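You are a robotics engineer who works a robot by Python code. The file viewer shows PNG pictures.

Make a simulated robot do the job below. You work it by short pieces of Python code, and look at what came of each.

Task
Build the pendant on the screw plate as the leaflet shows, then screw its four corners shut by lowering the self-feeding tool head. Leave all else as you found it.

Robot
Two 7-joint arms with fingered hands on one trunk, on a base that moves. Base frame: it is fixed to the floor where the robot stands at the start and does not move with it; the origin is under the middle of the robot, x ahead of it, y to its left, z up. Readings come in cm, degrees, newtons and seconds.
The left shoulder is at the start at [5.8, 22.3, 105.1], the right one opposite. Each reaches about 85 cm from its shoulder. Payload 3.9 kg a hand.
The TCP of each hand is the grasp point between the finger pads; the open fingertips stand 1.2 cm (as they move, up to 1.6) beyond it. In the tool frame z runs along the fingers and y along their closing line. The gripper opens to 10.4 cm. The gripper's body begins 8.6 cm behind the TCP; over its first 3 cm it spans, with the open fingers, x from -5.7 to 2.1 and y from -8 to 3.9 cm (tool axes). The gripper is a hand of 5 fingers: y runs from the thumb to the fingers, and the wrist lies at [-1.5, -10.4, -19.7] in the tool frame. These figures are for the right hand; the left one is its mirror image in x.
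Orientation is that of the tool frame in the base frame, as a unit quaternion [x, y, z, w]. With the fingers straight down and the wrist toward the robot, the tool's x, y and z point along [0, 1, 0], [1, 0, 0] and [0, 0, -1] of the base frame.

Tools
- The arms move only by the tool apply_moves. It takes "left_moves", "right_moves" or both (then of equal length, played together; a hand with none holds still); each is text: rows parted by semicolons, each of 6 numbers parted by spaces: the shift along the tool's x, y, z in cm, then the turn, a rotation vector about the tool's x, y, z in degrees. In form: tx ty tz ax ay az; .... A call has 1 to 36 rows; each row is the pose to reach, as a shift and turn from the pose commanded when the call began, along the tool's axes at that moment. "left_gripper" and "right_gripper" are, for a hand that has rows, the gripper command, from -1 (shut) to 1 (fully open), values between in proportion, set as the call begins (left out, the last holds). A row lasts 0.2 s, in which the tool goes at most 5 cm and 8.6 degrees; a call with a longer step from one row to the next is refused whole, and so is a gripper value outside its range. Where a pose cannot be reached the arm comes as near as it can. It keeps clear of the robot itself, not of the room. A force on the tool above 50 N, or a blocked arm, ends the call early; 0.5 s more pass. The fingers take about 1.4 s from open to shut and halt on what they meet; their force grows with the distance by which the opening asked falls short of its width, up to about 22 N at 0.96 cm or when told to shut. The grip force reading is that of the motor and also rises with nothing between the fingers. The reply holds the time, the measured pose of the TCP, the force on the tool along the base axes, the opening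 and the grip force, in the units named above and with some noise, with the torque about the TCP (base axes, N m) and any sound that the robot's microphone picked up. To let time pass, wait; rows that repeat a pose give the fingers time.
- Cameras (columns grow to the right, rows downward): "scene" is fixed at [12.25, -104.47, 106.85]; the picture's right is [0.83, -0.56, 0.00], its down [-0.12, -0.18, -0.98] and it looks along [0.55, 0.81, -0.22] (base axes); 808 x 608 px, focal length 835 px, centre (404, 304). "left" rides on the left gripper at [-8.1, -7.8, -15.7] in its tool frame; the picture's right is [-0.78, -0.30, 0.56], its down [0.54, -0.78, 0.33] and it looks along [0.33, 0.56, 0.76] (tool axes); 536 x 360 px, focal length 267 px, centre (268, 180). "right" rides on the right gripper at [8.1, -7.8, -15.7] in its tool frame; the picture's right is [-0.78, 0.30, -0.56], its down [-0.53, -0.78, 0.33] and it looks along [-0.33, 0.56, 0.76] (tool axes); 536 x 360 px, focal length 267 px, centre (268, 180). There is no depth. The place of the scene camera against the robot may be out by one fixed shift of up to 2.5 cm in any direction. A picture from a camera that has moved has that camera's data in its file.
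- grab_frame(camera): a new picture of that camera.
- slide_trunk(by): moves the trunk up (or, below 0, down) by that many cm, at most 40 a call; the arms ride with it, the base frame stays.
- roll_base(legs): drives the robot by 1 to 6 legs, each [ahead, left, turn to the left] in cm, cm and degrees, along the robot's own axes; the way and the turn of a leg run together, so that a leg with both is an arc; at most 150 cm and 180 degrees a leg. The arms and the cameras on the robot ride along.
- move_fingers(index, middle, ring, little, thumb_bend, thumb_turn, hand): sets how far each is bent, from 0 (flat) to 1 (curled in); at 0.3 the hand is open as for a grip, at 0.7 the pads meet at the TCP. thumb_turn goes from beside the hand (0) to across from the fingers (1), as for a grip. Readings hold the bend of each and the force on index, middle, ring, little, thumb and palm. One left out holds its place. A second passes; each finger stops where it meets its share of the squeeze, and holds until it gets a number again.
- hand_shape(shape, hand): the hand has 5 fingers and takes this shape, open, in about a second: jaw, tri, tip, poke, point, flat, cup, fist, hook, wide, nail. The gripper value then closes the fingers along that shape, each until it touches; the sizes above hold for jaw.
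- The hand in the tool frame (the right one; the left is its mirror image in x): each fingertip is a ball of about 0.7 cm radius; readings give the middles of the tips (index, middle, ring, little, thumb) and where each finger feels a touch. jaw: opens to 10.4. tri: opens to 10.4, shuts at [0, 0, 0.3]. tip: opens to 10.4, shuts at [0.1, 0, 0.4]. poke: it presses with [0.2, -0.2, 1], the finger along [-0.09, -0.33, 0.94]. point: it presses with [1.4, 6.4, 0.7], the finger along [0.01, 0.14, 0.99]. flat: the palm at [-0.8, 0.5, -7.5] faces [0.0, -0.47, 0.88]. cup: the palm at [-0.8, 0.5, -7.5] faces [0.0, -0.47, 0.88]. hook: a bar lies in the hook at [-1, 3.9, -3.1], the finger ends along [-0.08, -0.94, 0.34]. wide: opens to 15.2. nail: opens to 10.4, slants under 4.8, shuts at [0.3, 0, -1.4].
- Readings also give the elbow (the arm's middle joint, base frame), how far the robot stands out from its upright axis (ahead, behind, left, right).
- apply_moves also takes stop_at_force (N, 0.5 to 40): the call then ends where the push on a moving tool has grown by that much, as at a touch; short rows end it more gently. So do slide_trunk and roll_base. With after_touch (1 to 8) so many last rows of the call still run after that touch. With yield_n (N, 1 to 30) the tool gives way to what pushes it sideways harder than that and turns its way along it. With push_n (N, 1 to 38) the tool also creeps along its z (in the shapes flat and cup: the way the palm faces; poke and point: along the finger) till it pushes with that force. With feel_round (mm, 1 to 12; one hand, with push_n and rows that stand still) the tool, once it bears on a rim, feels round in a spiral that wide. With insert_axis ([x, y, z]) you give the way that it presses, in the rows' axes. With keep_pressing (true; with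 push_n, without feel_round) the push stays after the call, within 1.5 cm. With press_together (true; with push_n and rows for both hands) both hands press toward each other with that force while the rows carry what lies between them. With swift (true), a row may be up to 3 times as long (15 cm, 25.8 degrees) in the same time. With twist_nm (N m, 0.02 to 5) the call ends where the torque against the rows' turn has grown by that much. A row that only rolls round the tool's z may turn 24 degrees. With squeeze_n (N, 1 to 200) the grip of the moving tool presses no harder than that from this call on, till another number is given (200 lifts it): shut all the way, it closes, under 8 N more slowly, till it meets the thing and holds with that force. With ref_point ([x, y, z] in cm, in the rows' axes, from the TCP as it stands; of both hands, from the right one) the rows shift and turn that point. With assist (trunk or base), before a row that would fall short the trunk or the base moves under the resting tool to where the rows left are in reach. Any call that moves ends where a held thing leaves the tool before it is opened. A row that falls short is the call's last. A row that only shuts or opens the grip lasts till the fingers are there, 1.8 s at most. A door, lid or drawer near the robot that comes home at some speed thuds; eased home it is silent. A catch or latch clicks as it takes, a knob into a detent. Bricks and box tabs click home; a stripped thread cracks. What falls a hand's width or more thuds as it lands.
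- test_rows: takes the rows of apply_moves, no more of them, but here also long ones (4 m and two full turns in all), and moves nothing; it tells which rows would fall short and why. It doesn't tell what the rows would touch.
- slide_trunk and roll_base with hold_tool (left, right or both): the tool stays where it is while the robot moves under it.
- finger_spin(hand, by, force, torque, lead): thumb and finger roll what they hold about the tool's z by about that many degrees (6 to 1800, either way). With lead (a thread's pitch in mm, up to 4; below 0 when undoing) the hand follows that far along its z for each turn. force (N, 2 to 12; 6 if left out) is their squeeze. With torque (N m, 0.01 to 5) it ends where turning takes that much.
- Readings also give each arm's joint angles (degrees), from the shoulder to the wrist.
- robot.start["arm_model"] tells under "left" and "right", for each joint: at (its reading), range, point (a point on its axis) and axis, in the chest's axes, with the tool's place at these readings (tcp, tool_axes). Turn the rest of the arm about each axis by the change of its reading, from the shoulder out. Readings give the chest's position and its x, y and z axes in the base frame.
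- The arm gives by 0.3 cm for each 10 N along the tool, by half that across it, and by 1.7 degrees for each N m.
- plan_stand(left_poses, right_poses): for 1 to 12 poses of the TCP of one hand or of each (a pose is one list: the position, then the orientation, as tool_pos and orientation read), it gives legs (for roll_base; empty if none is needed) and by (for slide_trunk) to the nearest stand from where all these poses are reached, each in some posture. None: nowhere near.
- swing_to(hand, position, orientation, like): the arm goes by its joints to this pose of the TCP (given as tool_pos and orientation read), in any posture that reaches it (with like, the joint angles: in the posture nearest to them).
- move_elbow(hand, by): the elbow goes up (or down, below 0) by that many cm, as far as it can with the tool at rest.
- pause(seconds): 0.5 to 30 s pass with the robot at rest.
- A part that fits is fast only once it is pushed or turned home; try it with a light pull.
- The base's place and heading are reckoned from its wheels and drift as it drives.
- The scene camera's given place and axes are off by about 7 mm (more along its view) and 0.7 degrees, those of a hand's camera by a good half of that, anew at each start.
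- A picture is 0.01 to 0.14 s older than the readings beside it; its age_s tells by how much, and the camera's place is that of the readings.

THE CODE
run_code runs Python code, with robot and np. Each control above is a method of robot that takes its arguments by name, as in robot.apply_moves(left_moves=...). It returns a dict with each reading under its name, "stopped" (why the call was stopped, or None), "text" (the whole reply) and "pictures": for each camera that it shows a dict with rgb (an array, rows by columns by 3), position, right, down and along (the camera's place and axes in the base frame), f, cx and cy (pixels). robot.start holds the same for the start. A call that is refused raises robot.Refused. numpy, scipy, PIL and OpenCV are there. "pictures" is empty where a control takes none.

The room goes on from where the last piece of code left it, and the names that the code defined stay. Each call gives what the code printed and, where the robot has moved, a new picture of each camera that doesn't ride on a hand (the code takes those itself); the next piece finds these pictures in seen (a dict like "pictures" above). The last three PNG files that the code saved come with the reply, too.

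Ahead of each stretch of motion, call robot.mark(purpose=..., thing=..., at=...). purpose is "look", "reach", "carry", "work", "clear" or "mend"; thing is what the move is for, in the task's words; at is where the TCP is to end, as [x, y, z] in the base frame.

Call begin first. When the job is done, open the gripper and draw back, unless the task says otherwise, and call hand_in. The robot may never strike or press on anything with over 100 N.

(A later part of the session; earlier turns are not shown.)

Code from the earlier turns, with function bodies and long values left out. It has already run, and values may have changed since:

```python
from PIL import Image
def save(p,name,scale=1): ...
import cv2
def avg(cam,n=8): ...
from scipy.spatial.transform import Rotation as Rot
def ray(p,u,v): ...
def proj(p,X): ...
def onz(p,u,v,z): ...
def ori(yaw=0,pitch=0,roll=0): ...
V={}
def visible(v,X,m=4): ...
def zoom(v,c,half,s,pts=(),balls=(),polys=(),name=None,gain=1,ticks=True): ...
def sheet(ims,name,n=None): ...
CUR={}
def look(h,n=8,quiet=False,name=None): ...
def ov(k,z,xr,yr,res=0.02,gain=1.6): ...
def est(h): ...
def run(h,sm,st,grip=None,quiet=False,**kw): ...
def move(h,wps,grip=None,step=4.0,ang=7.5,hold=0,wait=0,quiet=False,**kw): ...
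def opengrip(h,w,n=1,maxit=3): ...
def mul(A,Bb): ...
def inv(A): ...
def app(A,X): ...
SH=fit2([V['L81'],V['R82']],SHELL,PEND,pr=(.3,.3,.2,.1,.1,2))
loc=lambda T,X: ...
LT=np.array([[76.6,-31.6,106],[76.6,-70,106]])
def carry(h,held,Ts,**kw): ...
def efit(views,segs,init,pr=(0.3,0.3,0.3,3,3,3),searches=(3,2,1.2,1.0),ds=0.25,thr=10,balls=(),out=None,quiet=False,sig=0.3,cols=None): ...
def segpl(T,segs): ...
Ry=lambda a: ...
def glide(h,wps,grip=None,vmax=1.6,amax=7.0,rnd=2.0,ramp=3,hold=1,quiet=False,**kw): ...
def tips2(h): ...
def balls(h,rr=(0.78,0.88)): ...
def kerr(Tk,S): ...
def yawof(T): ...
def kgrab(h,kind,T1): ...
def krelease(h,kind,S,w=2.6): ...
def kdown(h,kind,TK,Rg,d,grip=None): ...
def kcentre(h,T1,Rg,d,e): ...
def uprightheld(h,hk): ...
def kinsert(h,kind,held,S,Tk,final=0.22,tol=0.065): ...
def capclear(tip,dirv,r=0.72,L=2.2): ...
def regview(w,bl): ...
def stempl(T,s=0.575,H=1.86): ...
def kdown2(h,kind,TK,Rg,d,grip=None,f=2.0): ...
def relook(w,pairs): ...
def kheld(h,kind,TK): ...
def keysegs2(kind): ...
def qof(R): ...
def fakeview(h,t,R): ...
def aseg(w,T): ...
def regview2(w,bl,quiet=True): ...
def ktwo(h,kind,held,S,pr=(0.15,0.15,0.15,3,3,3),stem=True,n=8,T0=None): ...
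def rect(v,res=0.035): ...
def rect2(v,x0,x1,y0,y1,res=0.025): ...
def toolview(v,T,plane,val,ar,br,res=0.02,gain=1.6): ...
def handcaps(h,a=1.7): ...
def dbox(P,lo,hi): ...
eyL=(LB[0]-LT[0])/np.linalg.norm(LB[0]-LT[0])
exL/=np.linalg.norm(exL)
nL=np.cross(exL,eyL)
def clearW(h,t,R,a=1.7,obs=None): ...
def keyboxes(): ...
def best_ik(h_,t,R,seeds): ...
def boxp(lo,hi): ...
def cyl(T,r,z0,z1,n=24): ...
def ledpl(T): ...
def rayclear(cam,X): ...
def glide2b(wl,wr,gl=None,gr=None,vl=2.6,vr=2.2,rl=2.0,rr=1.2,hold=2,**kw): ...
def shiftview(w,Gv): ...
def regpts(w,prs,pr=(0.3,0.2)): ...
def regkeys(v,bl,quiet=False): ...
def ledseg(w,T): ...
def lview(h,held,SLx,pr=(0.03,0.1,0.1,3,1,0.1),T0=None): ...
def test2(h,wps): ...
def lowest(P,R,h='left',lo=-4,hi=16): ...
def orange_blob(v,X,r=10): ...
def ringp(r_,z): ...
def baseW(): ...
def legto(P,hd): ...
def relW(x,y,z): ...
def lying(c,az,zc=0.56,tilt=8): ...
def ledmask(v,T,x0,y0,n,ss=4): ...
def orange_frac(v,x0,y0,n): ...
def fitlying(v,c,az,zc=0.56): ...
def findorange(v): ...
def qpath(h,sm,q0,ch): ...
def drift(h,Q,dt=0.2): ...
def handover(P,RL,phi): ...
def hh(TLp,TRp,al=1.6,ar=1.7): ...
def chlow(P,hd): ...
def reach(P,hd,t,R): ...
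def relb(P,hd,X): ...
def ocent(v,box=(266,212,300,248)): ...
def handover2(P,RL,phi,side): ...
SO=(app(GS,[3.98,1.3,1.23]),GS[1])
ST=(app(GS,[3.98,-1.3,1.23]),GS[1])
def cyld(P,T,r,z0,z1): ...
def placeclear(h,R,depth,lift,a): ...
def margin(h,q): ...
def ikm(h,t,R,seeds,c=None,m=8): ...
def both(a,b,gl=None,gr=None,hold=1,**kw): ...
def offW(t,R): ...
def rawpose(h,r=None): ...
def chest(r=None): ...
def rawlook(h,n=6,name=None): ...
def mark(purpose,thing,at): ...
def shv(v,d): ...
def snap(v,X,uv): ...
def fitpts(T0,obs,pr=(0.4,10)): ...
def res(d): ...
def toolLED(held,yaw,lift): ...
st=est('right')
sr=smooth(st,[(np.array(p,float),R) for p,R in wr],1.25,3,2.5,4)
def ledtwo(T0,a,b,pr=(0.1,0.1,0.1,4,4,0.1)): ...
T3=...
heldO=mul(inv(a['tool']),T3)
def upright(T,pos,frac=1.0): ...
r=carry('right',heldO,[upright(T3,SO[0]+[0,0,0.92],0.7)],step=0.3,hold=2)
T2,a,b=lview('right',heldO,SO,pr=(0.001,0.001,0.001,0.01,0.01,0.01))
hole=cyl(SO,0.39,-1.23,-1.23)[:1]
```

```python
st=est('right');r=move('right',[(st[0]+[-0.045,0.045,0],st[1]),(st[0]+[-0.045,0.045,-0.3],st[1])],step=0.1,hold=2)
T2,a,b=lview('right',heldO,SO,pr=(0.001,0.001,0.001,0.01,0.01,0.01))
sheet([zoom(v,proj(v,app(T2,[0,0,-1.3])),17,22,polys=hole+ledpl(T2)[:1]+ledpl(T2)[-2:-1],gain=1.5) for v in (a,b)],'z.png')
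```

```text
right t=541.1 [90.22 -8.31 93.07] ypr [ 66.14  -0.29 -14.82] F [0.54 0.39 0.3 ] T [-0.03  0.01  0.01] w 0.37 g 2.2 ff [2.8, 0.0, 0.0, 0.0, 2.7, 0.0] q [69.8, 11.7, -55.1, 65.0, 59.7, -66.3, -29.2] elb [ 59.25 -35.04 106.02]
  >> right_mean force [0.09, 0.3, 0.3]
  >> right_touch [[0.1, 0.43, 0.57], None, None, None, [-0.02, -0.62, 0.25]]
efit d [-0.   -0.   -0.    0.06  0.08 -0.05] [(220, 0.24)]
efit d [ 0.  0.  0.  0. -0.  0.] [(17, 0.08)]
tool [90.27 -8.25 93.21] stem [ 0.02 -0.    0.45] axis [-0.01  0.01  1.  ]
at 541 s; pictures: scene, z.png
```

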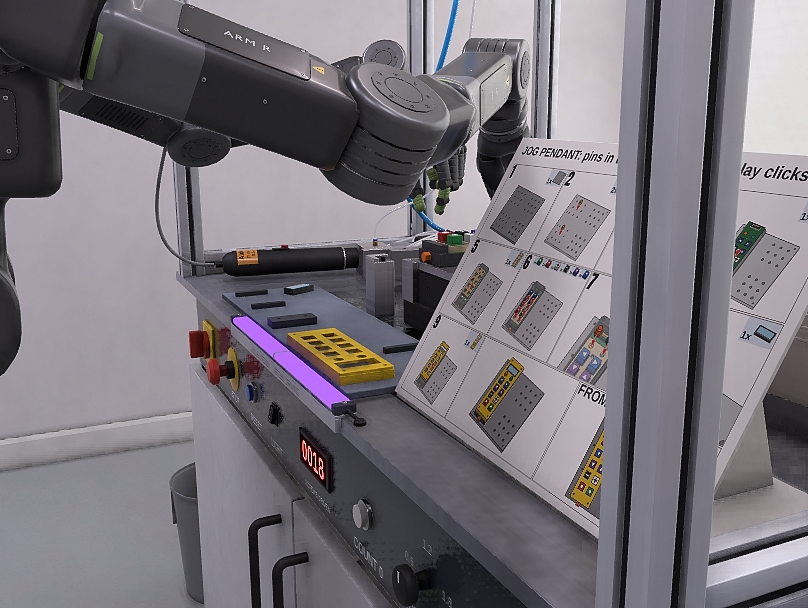

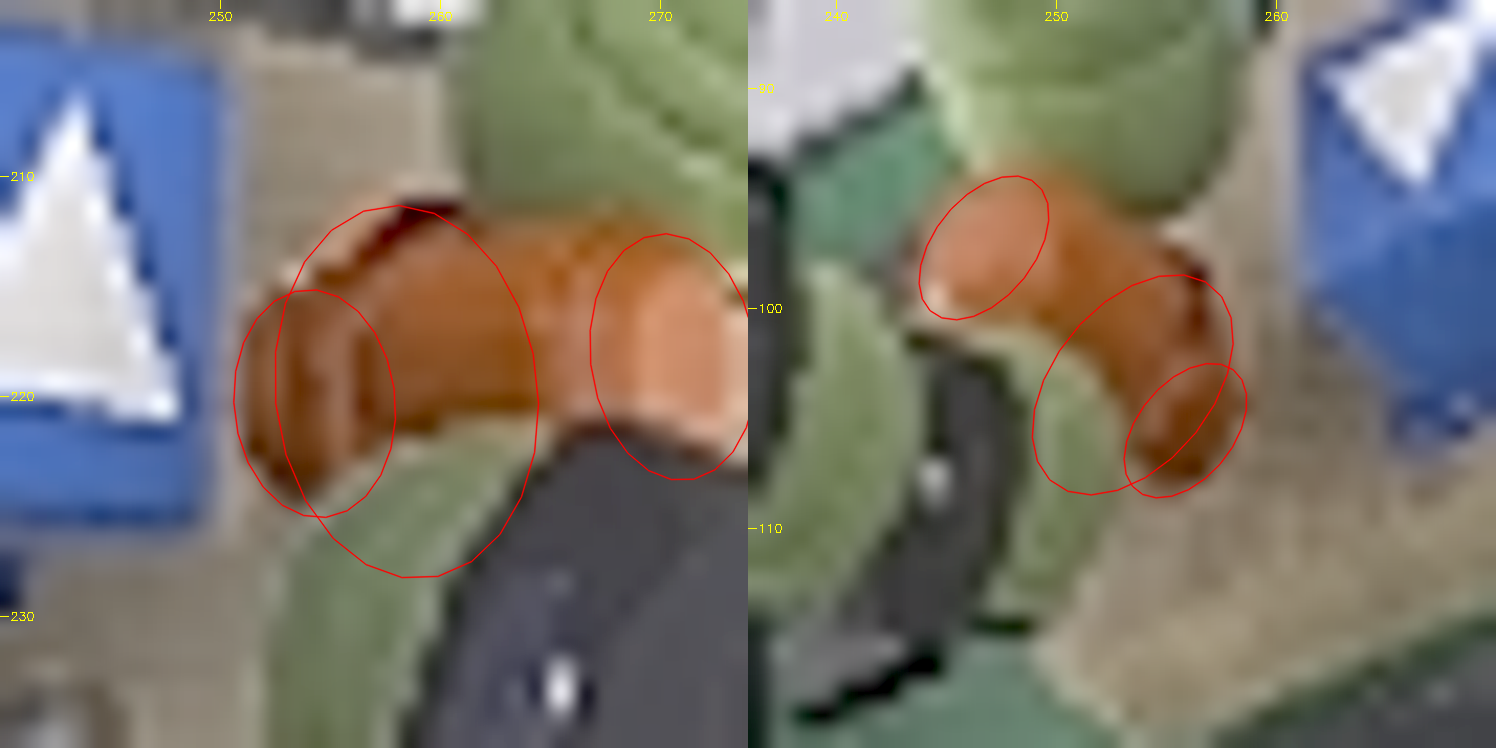

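```python
tl=CUR['right'];print(placeclear('right',tl[1],0.37,0.25,1.15)[:3],placeclear('right',tl[1],0.37,0.25,1.45)[:3])
st=est('right');r=move('right',[(st[0]+[-0.01,0,-0.2],st[1])],step=0.1,hold=2)
if max(r['right_finger forces'])<3.6:
    mark('clear','orange LED',st[0]+[0,0,4])
    r=opengrip('right',1.35)
T2,a,b=lview('right',heldO,SO,pr=(0.001,0.001,0.001,0.01,0.01,0.01),T0=SO)
sheet([zoom(v,proj(v,app(SO,[0,0,-0.8])),22,16,polys=ledpl(SO)[:1]+ledpl(SO)[-2:-1],gain=1.5) for v in (a,b)],'z.png')
```

```text
(0.21, 'teal', 1) (0.03, 'teal', 1)
right t=542.2 [90.2  -8.39 93.07] ypr [ 66.14  -0.29 -14.82] F [ 0.08 -0.49  0.6 ] T [-0.01 -0.    0.01] w 0.37 g 2.5 ff [3.0, 0.1, 0.0, 0.0, 2.6, 0.0] q [69.7, 11.7, -55.1, 65.0, 59.7, -66.2, -29.2] elb [ 59.09 -34.84 106.05]
  >> right_mean force [-0.28, 0.58, -0.2]
  >> right_touch [[0.11, 0.4, 0.47], None, None, None, [0.02, -0.59, 0.4]]
open 543.8 1.1 0.0 [0.0, 0.0, 0.0, 0.0, 0.1, 0.0] [0.02, 1.41, 0.42] [0.01, -1.45, 0.33]
efit d [ 0.01  0.   -0.01  0.07  0.02 -0.04] [(216, 0.26)]
efit d [-0.  0. -0. -0.  0.  0.] [(23, 0.6)]
tool [90.25 -8.23 93.1 ] stem [-0.  0. -0.] axis [-0. -0.  1.]
at 544 s; pictures: scene, z.png
```

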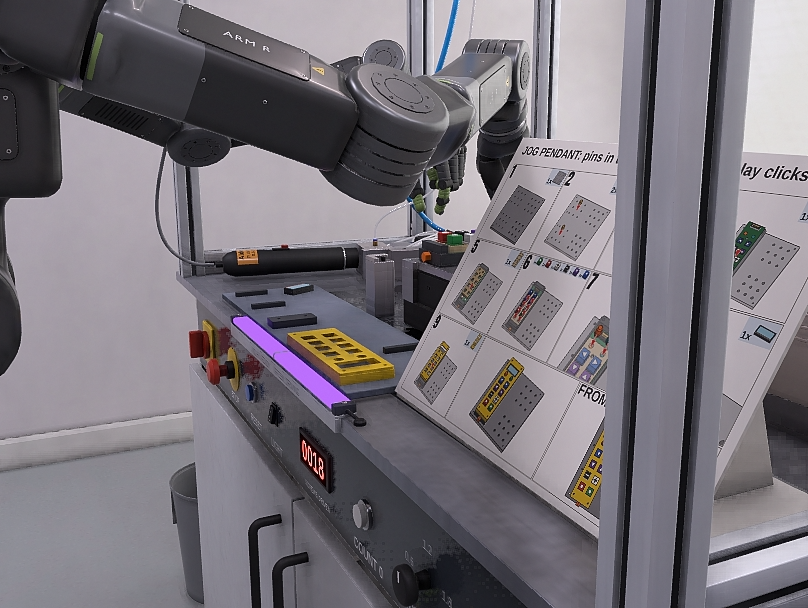

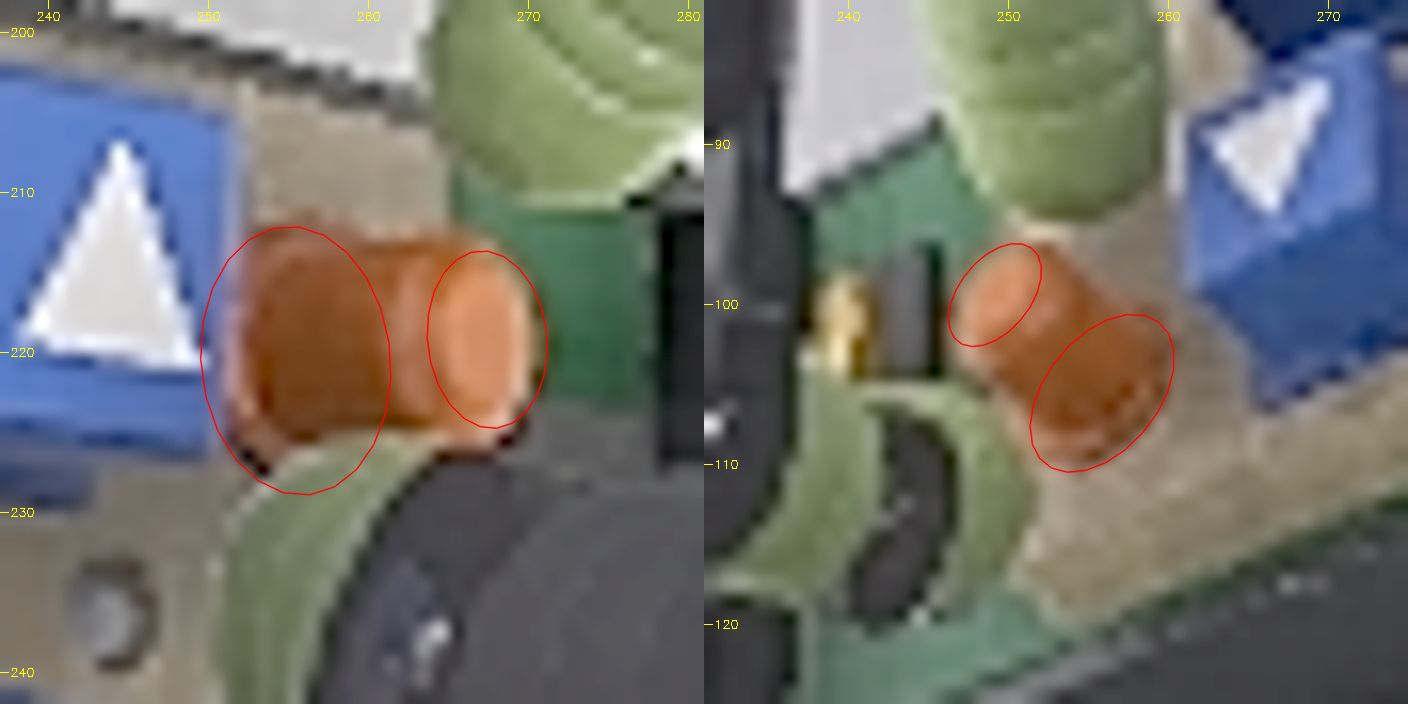

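```python
st=est('right');r=move('right',[(st[0]+[0,0,1.2],st[1])],step=0.4);
RV=(np.array([89,-13,97.5]),ori(50,0,-10))
r=glide('right',[(st[0]+[0,-0.3,2.8],st[1]),RV],vmax=1.6,rnd=1)
w=look('right',n=8,quiet=True);a=regkeys(regkeys(w,balls('right'),True),balls('right'));CUR['right']=a['tool'];save(a,'r.png',2.5)
wo=look('left',n=8,quiet=True);b=regkeys(regkeys(wo,balls('right'),True),balls('right'));CUR['left']=b['tool'];save(b,'l.png',2.5)
C0=app(SH,[6.3,0,2]);sheet([zoom(v,proj(v,C0),45,9,gain=1.6) for v in (a,b)],'z.png')
```

```text
right t=544.7 [90.1  -8.33 94.23] ypr [ 66.14  -0.29 -14.82] F [-0.11  0.08 -0.8 ] T [0.   0.   0.01] w 1.01 g 0.1 ff [0.1, 0.0, 0.0, 0.0, 0.1, 0.0] q [70.8, 11.7, -54.7, 65.3, 60.0, -67.4, -28.9] elb [ 59.48 -35.19 106.29]
right t=546.7 [ 89.07 -13.02  97.29] ypr [49.73  0.04 -9.71] F [-0.53 -1.1  -0.3 ] T [-0.02 -0.01 -0.04] w 1.01 g 0.1 ff [0.0, 0.1, 0.0, 0.0, 0.0, 0.1] q [71.6, 18.6, -53.4, 75.1, 56.3, -73.5, -8.1] elb [ 58.57 -39.04 107.08]
efit d [-0.    0.   -0.    0.07  0.05 -0.02] [(223, 0.21)]
efit d [ 0.   -0.01 -0.01 -0.06  0.03 -0.07] [(223, 0.17)]
at 547 s; pictures: scene, r.png, l.png, z.png
```

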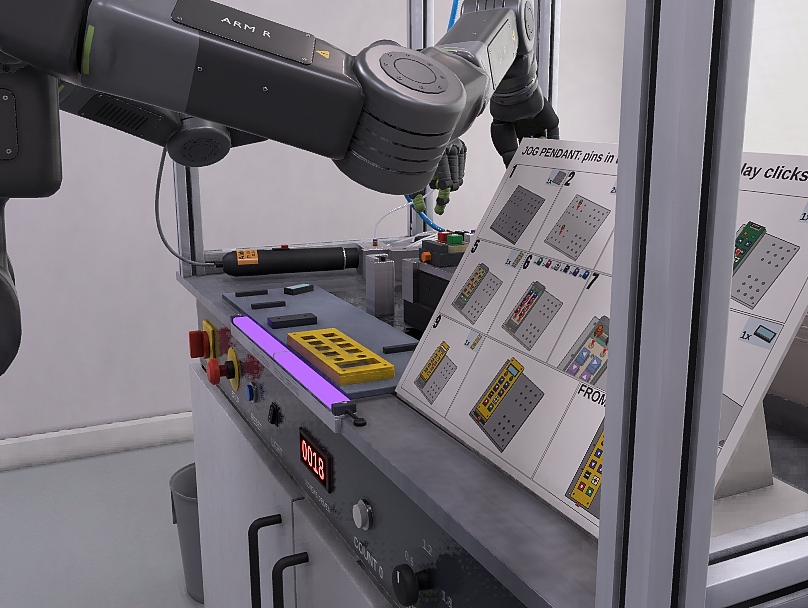

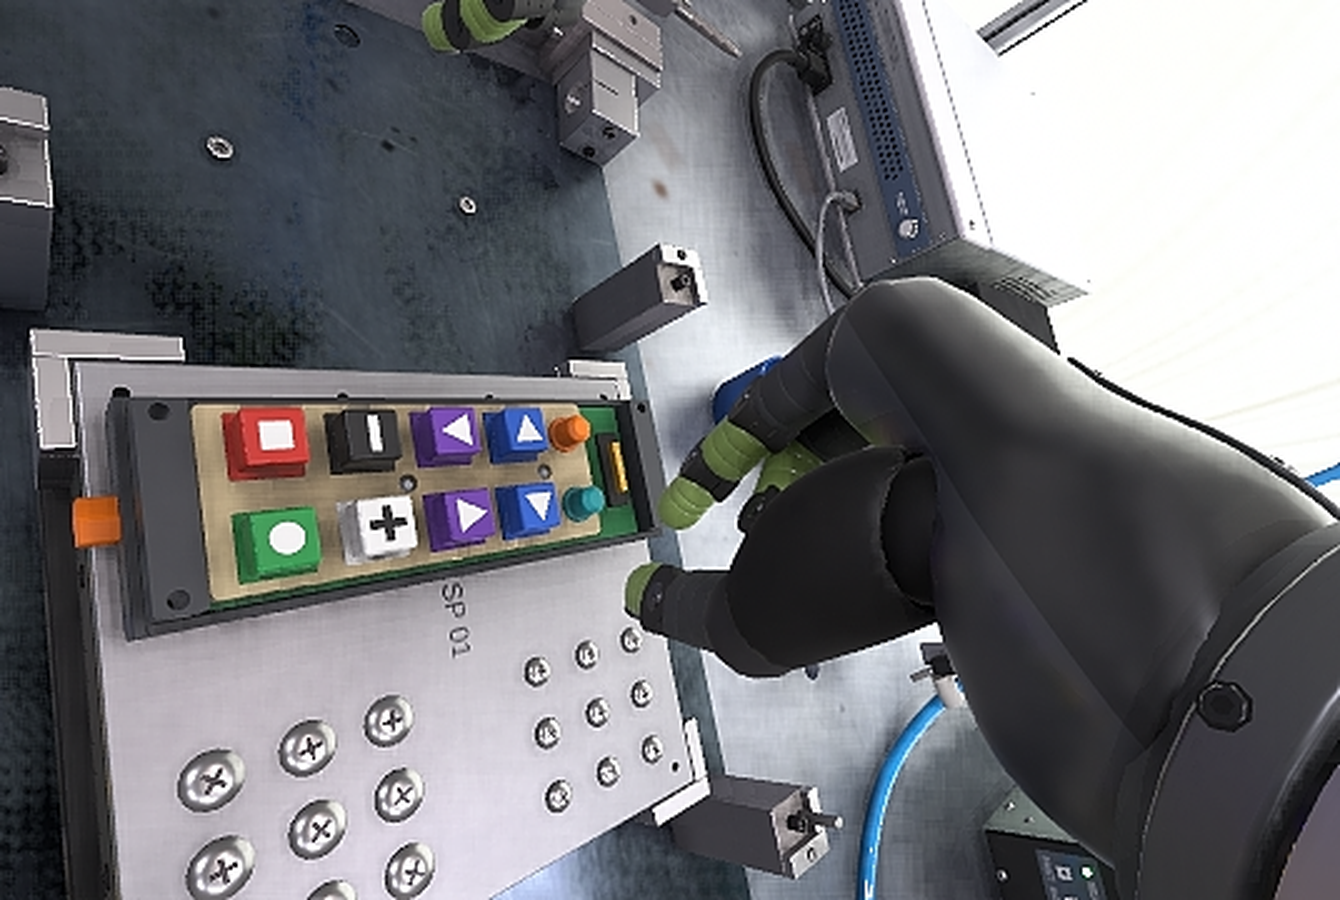

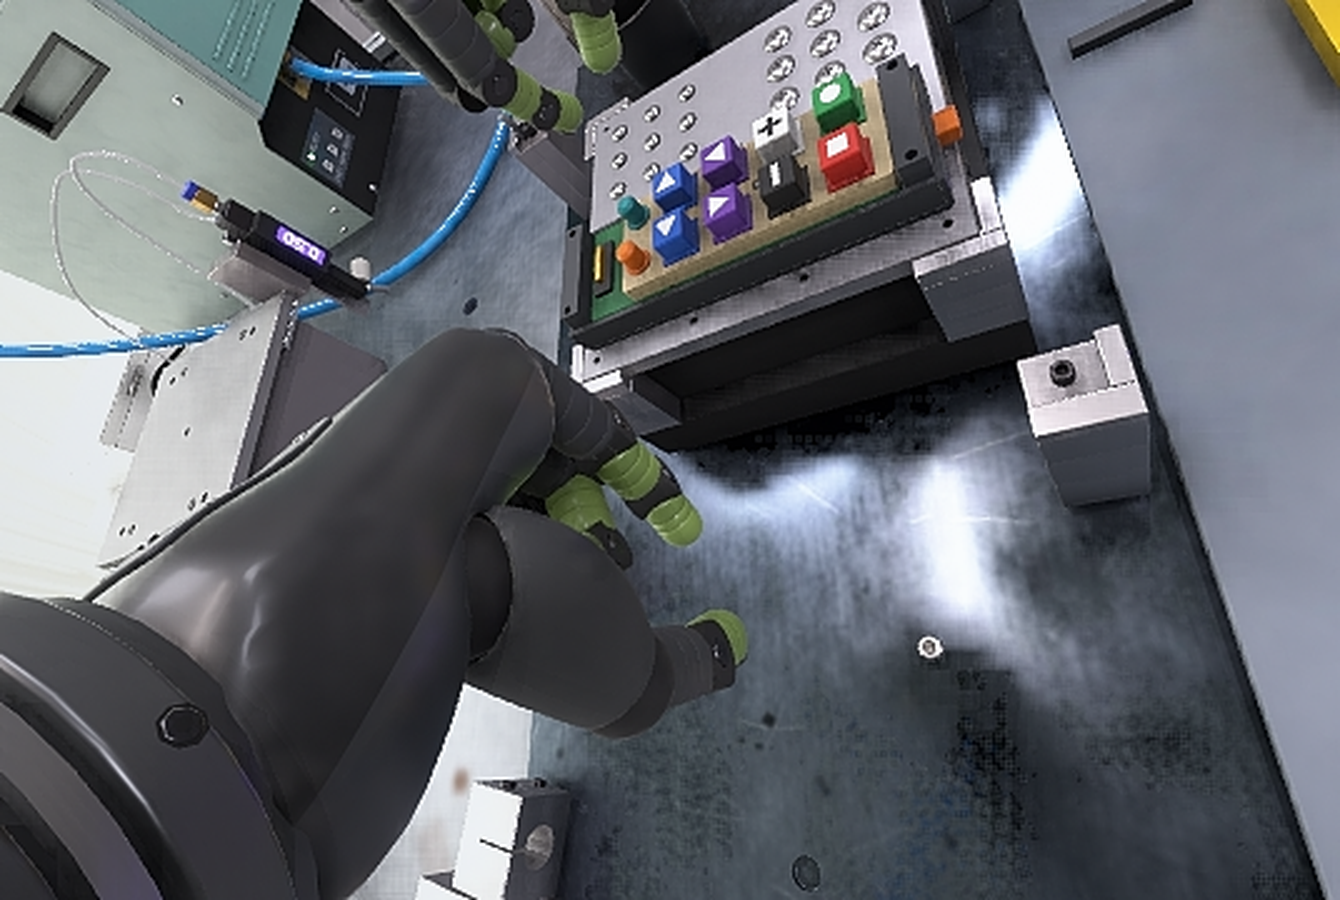

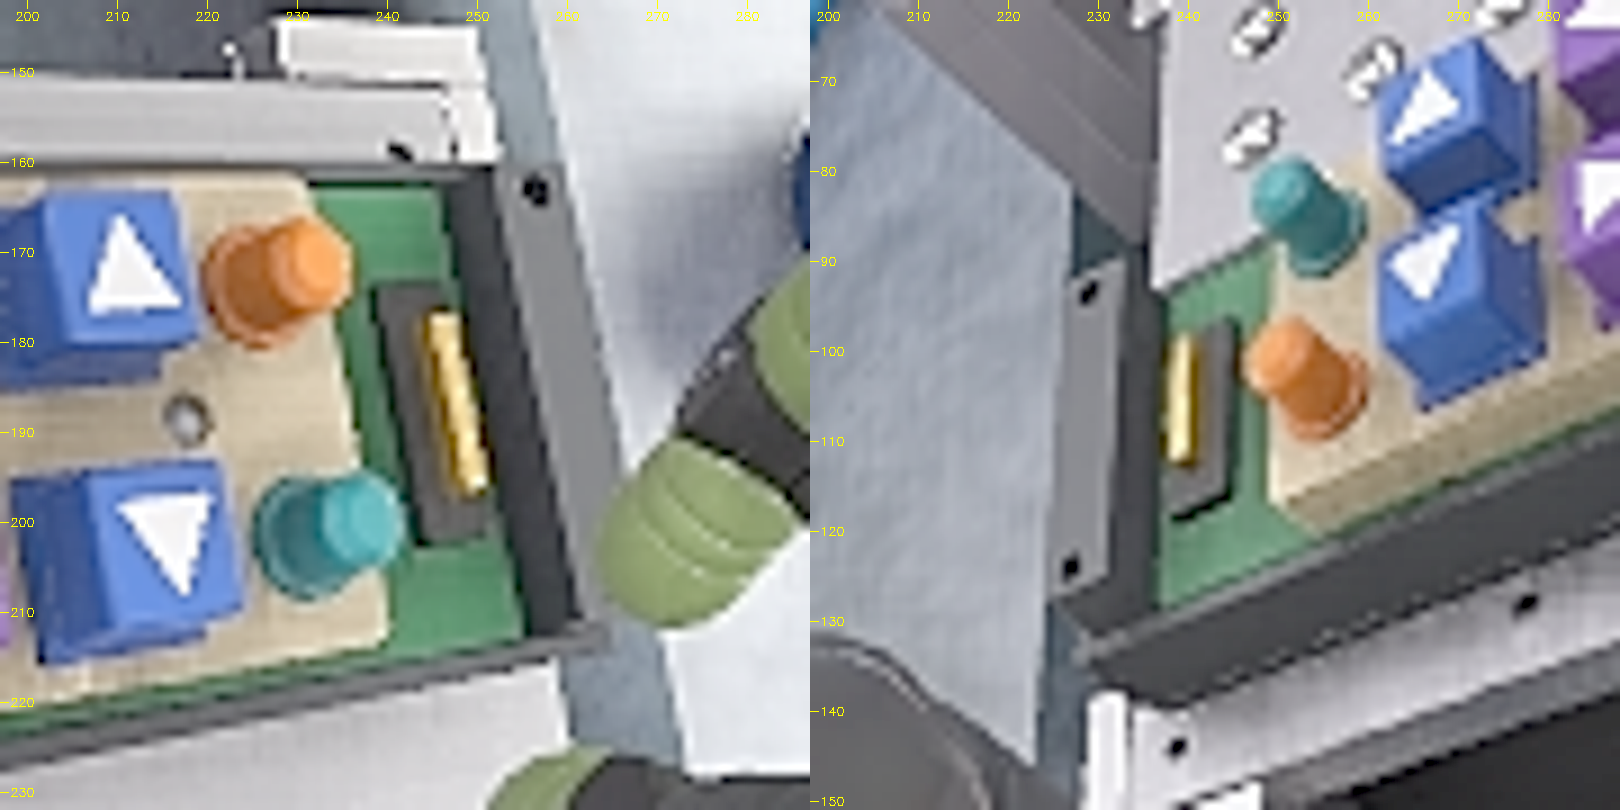

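```python
def tri2(obs):
    A=np.zeros((3,3));bb=np.zeros(3)
    for v,uv in obs:
        o,d=ray(v,*uv);d=d/np.linalg.norm(d);M=np.eye(3)-np.outer(d,d);A+=M;bb+=M@o
    X=np.linalg.solve(A,bb);return X,[np.round(np.linalg.norm(proj(v,X)-uv),1) for v,uv in obs]
for nm,pa,pb_ in (('blade+',(246.2,177.0),(239.3,112.0)),('blade-',(250.0,196.0),(239.6,98.5)),('blk+',(239.6,173.7),(243.8,115)),('blk-',(244.2,202.2),(244.3,96.7))):
    X,e=tri2([(a,pa),(b,pb_)]);print(nm,np.round(X,2),np.round(loc(SH,X),2),e)
DX=np.array([68.7,16.5,81.8]);cand=[]
for k,v in V.items():
    if 'rgb' in v and v['h']!='scene' and v.get('stand',2)<=3 and 'position' in v:
        vv=dict(v);vv['nomask']=False
        if visible(vv,DX,15) and visible(vv,DX+[1.5,0,0],10) and visible(vv,DX-[1.5,0,0],10): 
            d=DX-v['position'];cand.append((round(float(d@v['along']),1),k,round(np.degrees(np.arctan2(d[1],d[0]))),round(np.degrees(np.arctan2(-d[2],np.hypot(d[0],d[1]))))))
print(sorted(cand)[:40])
```

```text
blade+ [92.89 -8.78 91.46] [6.59 1.   2.42] [np.float64(0.2), np.float64(0.2)]
blade- [ 92.85 -10.73  91.53] [ 6.56 -0.95  2.5 ] [np.float64(0.1), np.float64(0.1)]
blk+ [92.42 -8.34 91.14] [6.12 1.44 2.11] [np.float64(0.0), np.float64(0.0)]
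blk- [ 92.49 -11.21  91.  ] [ 6.2  -1.43  1.97] [np.float64(0.4), np.float64(0.4)]
[(13.9, 'L156', -54, 84), (14.0, 'L157', -113, 86), (14.3, 'L159', -73, 85), (14.3, 'L160', -73, 85), (14.9, 'L161', -30, 82), (14.9, 'L162', -30, 81), (21.5, 'L153', 57, 43), (21.5, 'L155', 57, 43), (22.2, 'L190', 23, 53), (22.2, 'L191', 23, 53), (23.4, 'L69', 70, 40), (23.5, 'L152', 58, 47), (23.8, 'L189', 22, 55), (28.2, 'R321', 48, 3), (28.2, 'R323', 48, 4), (28.2, 'R325', 48, 3), (28.2, 'R326', 48, 3), (30.0, 'R319', 45, 4), (31.4, 'L312', 22, 24), (33.4, 'L11', 63, 37), (34.7, 'R316', 42, 10), (34.9, 'L252', 60, 21), (34.9, 'L253', 59, 21), (36.0, 'L250', 59, 24), (37.6, 'R223', 97, 39), (37.9, 'R221', 97, 40), (38.2, 'R225', 97, 39), (38.5, 'R219', 97, 39), (41.6, 'L0', 11, 56), (44.8, 'L2', 83, 68), (50.4, 'R4', 34, 48), (50.7, 'L1', 11, 63), (51.1, 'R314', 25, 7)]
at 547 s; pictures: none, as the robot has not moved
```

```python
ims=[zoom(V[k],proj(V[k],DX),h_,s_,gain=1.5) for k,h_,s_ in (('L156',60,5),('L153',40,7),('L190',40,7))]
ims=[cv2.resize(i,(560,560)) for i in ims];sheet(ims,'z.png')
ims=[zoom(V[k],proj(V[k],DX),h_,s_,gain=1.5) for k,h_,s_ in (('L69',35,8),('L161',56,5),('R316',28,10))]
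sheet(ims,'z2.png')
print([k for k in V if V[k]['h']=='scene']);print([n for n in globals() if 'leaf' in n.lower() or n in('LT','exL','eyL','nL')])
```

```text
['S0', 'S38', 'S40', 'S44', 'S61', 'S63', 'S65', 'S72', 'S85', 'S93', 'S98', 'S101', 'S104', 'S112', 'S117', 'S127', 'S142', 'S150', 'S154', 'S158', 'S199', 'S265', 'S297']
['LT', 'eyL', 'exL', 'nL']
at 547 s; pictures: z.png, z2.png
```

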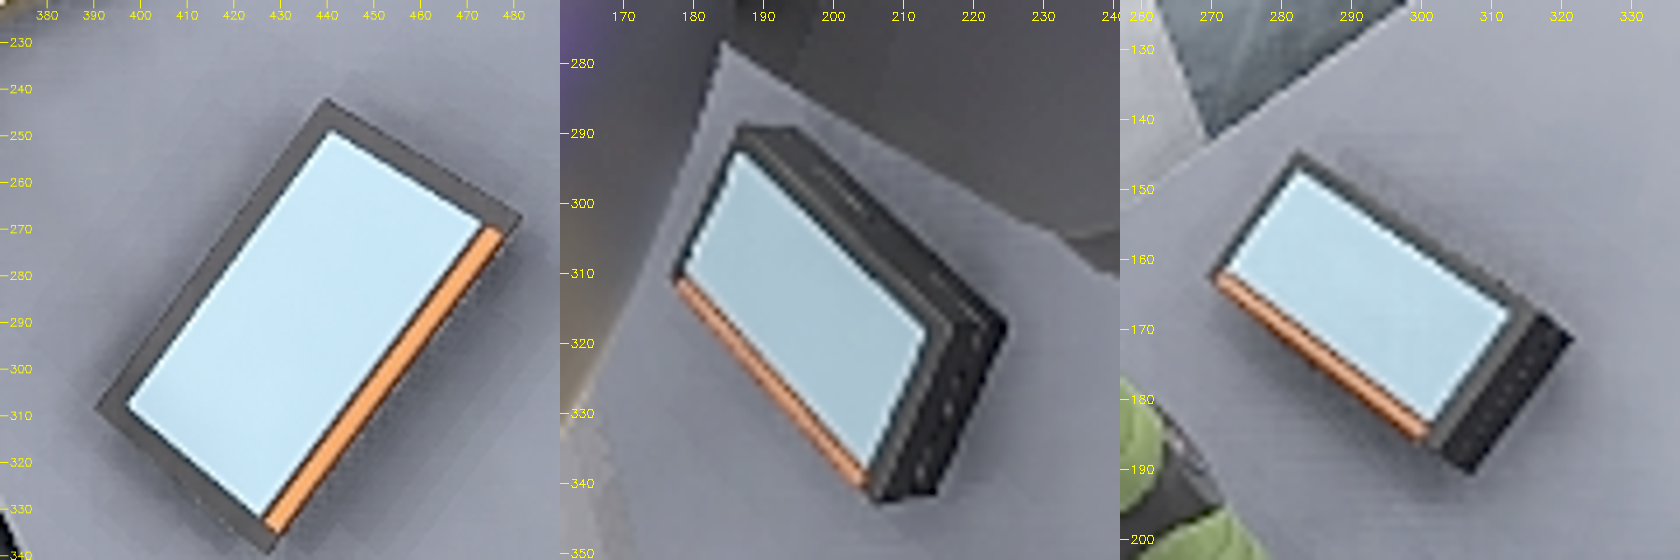

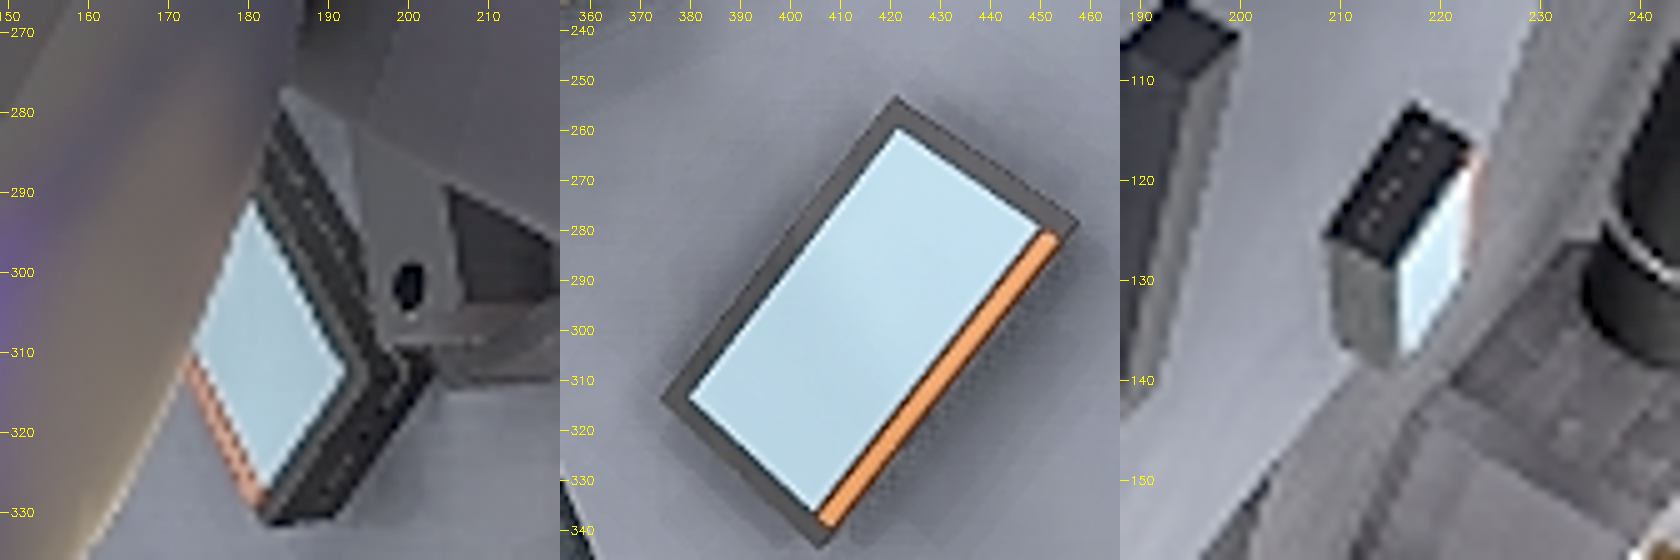

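```python
O={'L156':[(439.8,242),(482,267.5),(428,339.5),(390.3,308)],'L153':[(186.3,289.3),(176.7,310.7),(205.5,343),(217,318)],'L190':[(282.3,144.7),(269.3,162.3),(301.8,187.3),(315,166)],'L161':[(421.3,253),(458,278.3),(406.3,344),(374,313.5)]}
for k in O: print(k,[np.round(onz(V[k],*p,82.1)[:2],2).tolist() for p in O[k]])
# leaflet views
cen=LT[0]+19*exL+14.5*eyL;c2=[]
for k,v in V.items():
    if 'rgb' in v and 'position' in v and v['h']!='scene':
        for nm,P in (('8',LT[0]+33*exL+14*eyL),('9',LT[0]+5*exL+5*eyL),('above',LT[0]+26*exL+5*eyL)):
            vv=dict(v);vv['nomask']=False
            if visible(vv,P,10): d=P-v['position'];c2.append((nm,round(float(abs(d@nL)/np.linalg.norm(d)/(d@v['along'])*267),1),k))
for nm in ('8','9','above'): print(sorted([x for x in c2 if x[0]==nm],key=lambda x:-x[1])[:8])
print(LT,exL,eyL)
```

```text
L156 [[67.19, 15.07], [66.36, 16.86], [70.26, 18.72], [71.15, 16.92]]
L153 [[71.12, 16.98], [70.29, 18.68], [66.41, 16.86], [67.2, 15.07]]
L190 [[71.02, 16.96], [70.22, 18.7], [66.33, 16.86], [67.34, 15.2]]
L161 [[67.15, 15.05], [66.32, 16.83], [70.25, 18.71], [71.1, 16.91]]
[('8', 4.9, 'R2'), ('8', 4.0, 'R1'), ('8', 1.3, 'R139'), ('8', 1.3, 'L294'), ('8', 1.3, 'L295'), ('8', 1.3, 'L298'), ('8', 1.2, 'R138')]
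[('9', 6.7, 'R3'), ('9', 6.0, 'R0'), ('9', 5.5, 'R1'), ('9', 4.9, 'R296'), ('9', 4.9, 'R299'), ('9', 4.3, 'R139'), ('9', 3.7, 'R138')]
[('above', 5.9, 'R2')]
[[ 76.6 -31.6 106. ]
 [ 76.6 -70.  106. ]] [-0.02 -1.   -0.03] [-0.53  0.04 -0.85]
at 547 s; pictures: none, as the robot has not moved
```

```python
def leafim(v,x0,x1,y0,y1,res=0.025):
    xs=np.arange(x0,x1,res);ys=np.arange(y0,y1,res);X,Y=np.meshgrid(xs,ys)
    uv=proj(v,LT[0]+X[...,None]*exL+Y[...,None]*eyL).astype(np.float32)-0.5
    return cv2.remap(v['rgb'],uv[...,0],uv[...,1],cv2.INTER_CUBIC)
Image.fromarray(leafim(V['R2'],-2,42,-1,31,0.03)).save('z.png')
Image.fromarray(leafim(V['S0'],-2,42,-1,31,0.03)).save('z2.png')
print([k for k in V if V[k]['h']=='scene'][:3])
```

```text
['S0', 'S38', 'S40']
at 547 s; pictures: z.png, z2.png
```

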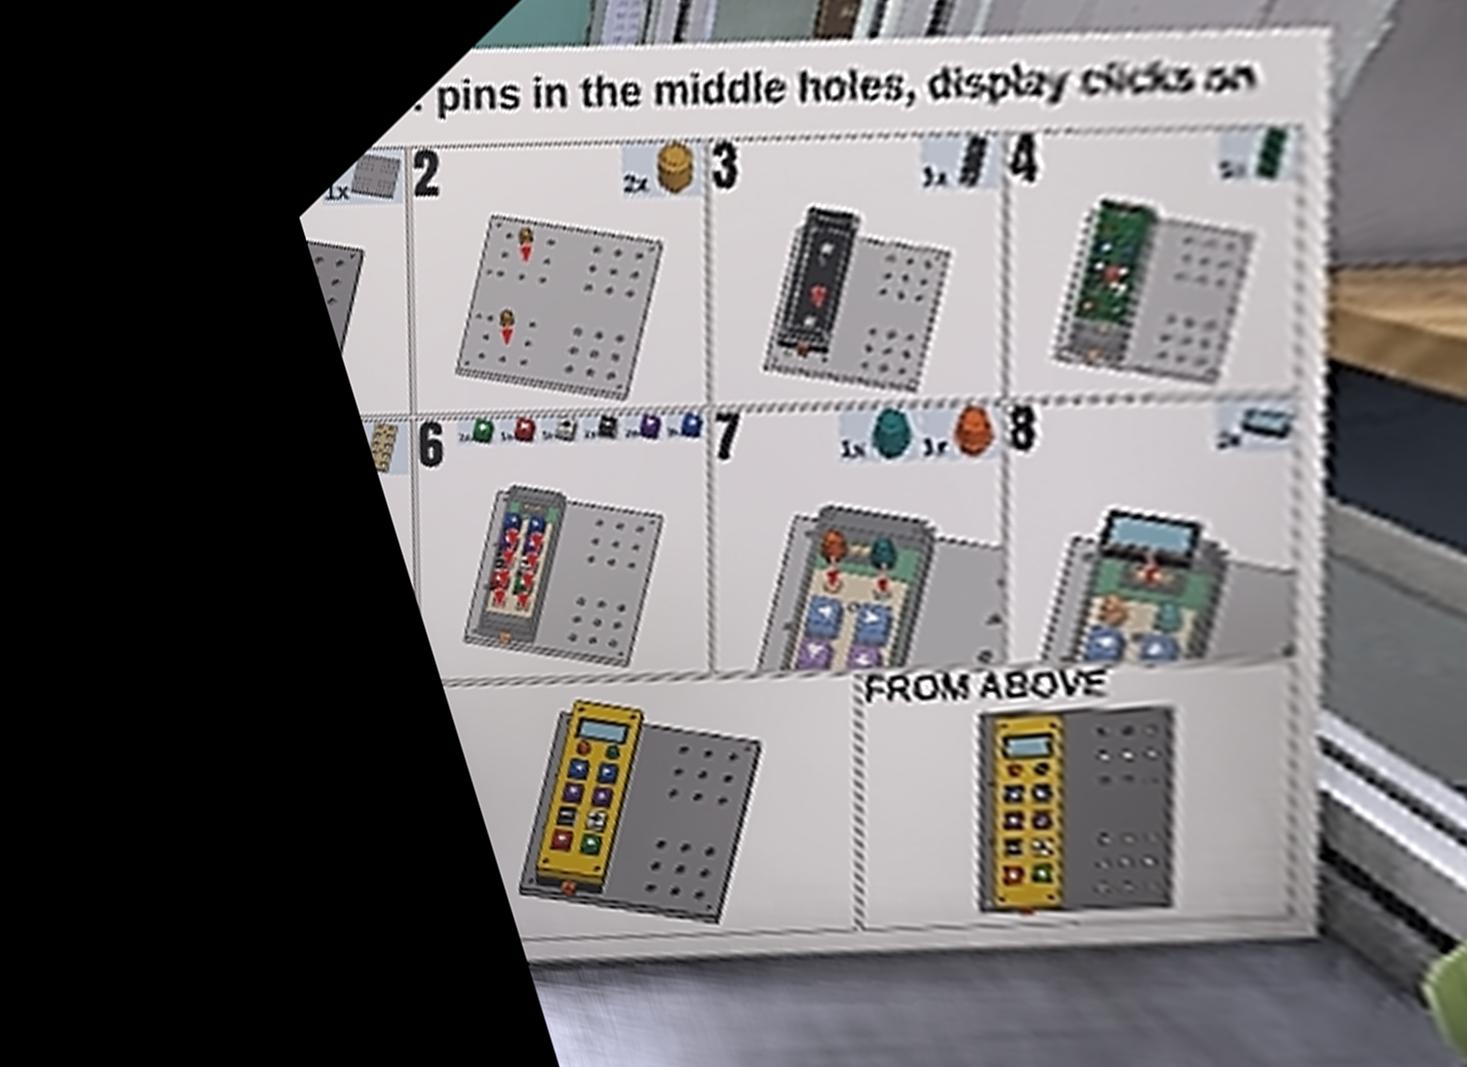

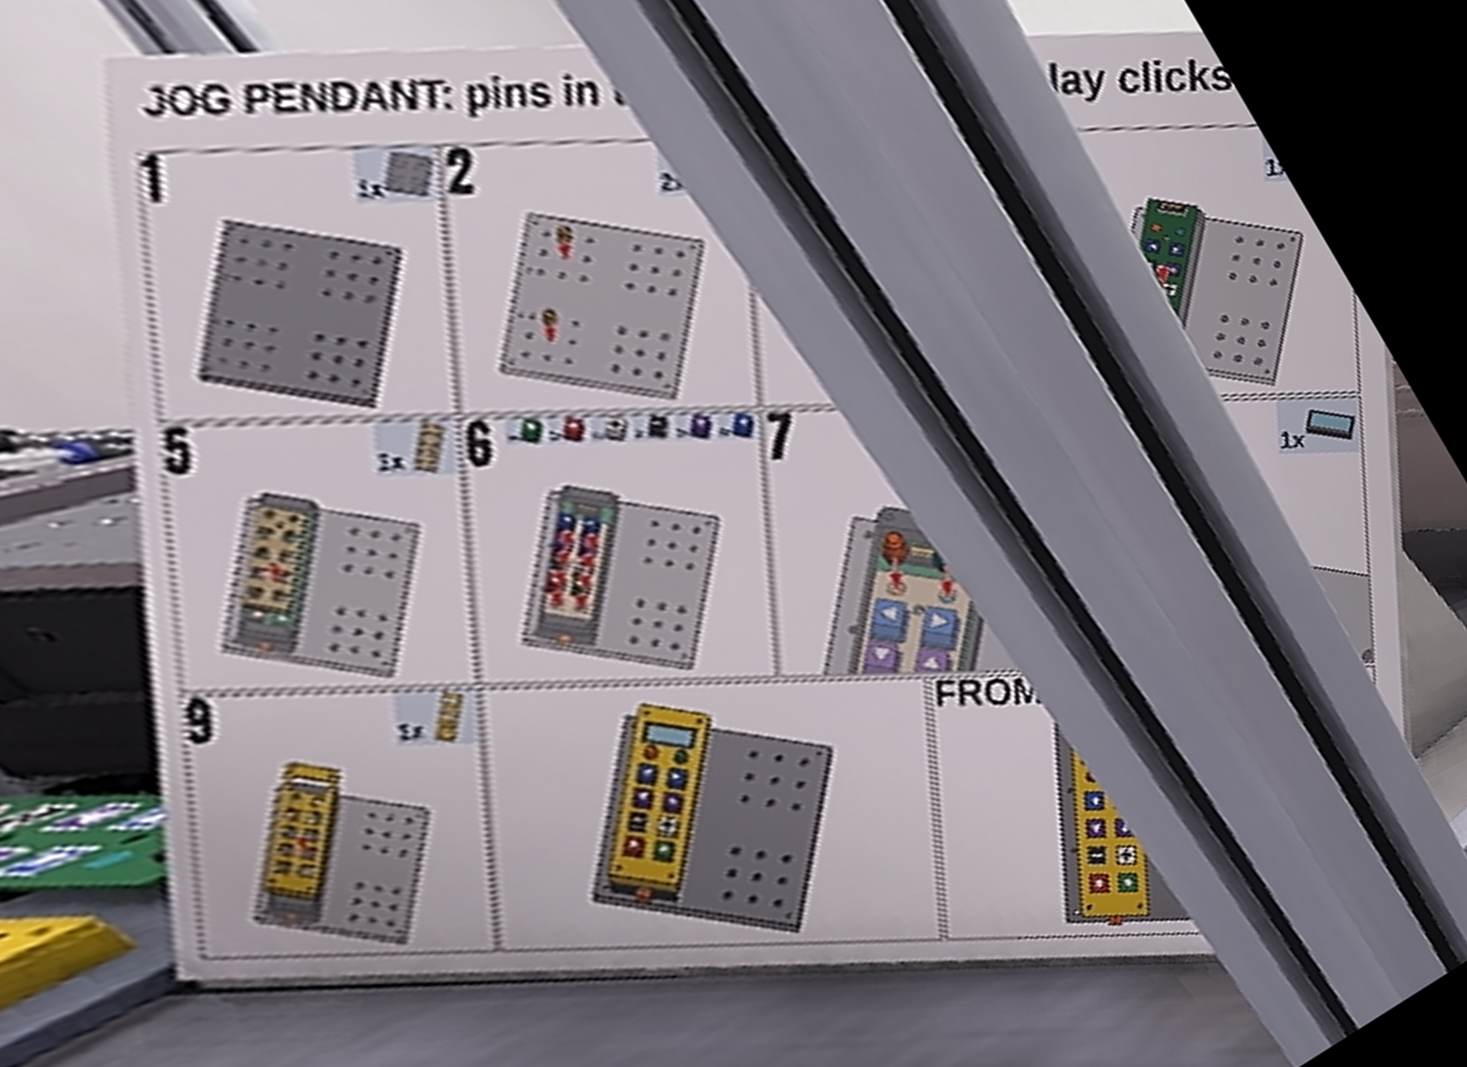

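```python
ps=avg('scene',24);sv=dict(V['S0']);sv['rgb']=ps['rgb']
i1=zoom(sv,(764,331),22,16,gain=1);i2=zoom(V['R2'],proj(V['R2'],LT[0]+32.5*exL+15.3*eyL),16,22);i3=zoom(sv,(512,372),22,16)
sheet([i1,i2,i3],'z.png')
YC=np.array([61.1,-25.5,82.45]);cand=[]
for k,v in V.items():
    if 'rgb' in v and v['h']!='scene' and 'position' in v:
        vv=dict(v);vv['nomask']=False
        if all(visible(vv,YC+o,8) for o in ([3,3,0],[-3,3,0],[3,-3,0],[-3,-3,0])): 
            d=YC-v['position'];cand.append((round(float(d@v['along']),1),k,round(np.degrees(np.arctan2(d[1],d[0]))),round(np.degrees(np.arctan2(-d[2],np.hypot(d[0],d[1]))))))
print(sorted(cand)[:30])
k=sorted(cand)[0][1];Image.fromarray(ov(k,82.45,(56,66),(-30,-9),0.016)).save('z2.png')
```

```text
[(10.7, 'R266', 7, 29), (32.2, 'L313', -39, 42), (33.1, 'R1', -2, 44), (37.7, 'R71', -82, 82), (37.7, 'R74', -82, 82), (37.7, 'R76', -82, 82), (37.7, 'R78', -82, 82), (37.8, 'R23', -82, 82), (37.8, 'R37', -82, 82), (37.8, 'R41', -82, 82), (37.8, 'R45', -82, 82), (37.8, 'R6', -82, 82), (37.8, 'R68', -82, 82), (37.8, 'R80', -82, 82), (37.8, 'R82', -83, 82), (40.7, 'R5', -43, 79), (42.9, 'R0', -25, 51)]
at 547 s; pictures: z2.png
```

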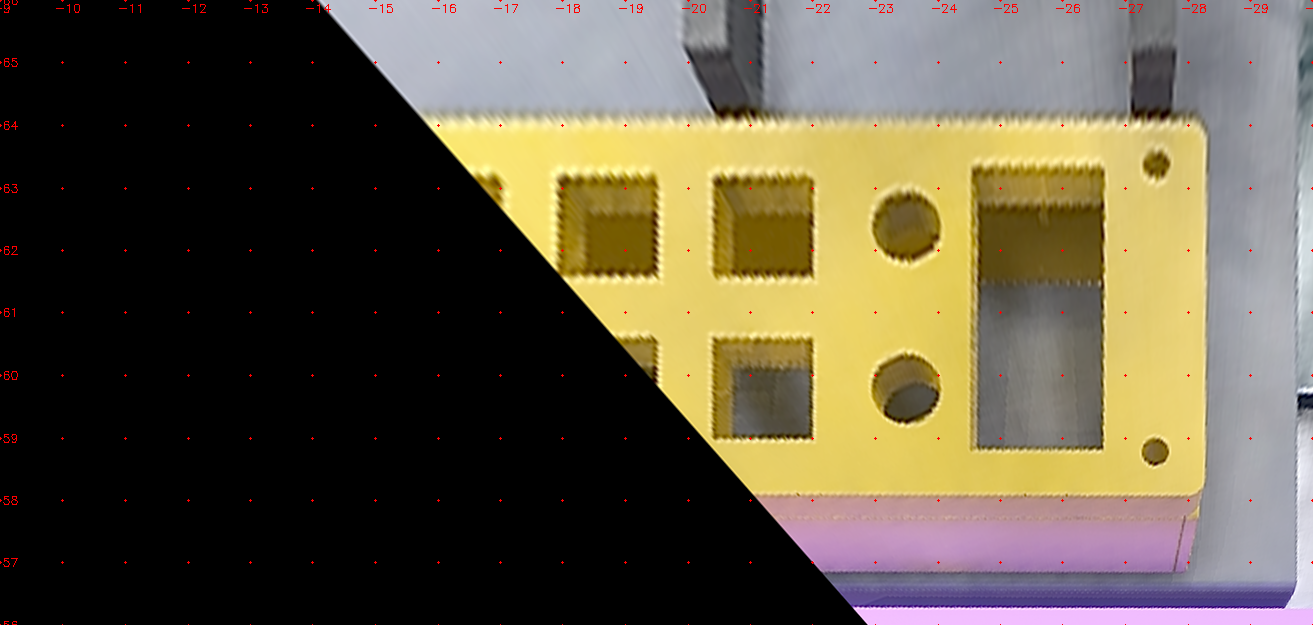

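```python
Image.fromarray(np.hstack([i1,i2,i3])).save('lf.png')
```

```text
at 547 s; pictures: none, as the robot has not moved
```

```python
print(i1.shape,i2.shape,i3.shape)
Image.fromarray(np.hstack([i1,i2])).save('z.png');Image.fromarray(i3).save('z2.png')
```

```text
(704, 704, 3) (704, 704, 3) (704, 704, 3)
at 547 s; pictures: z.png, z2.png
```

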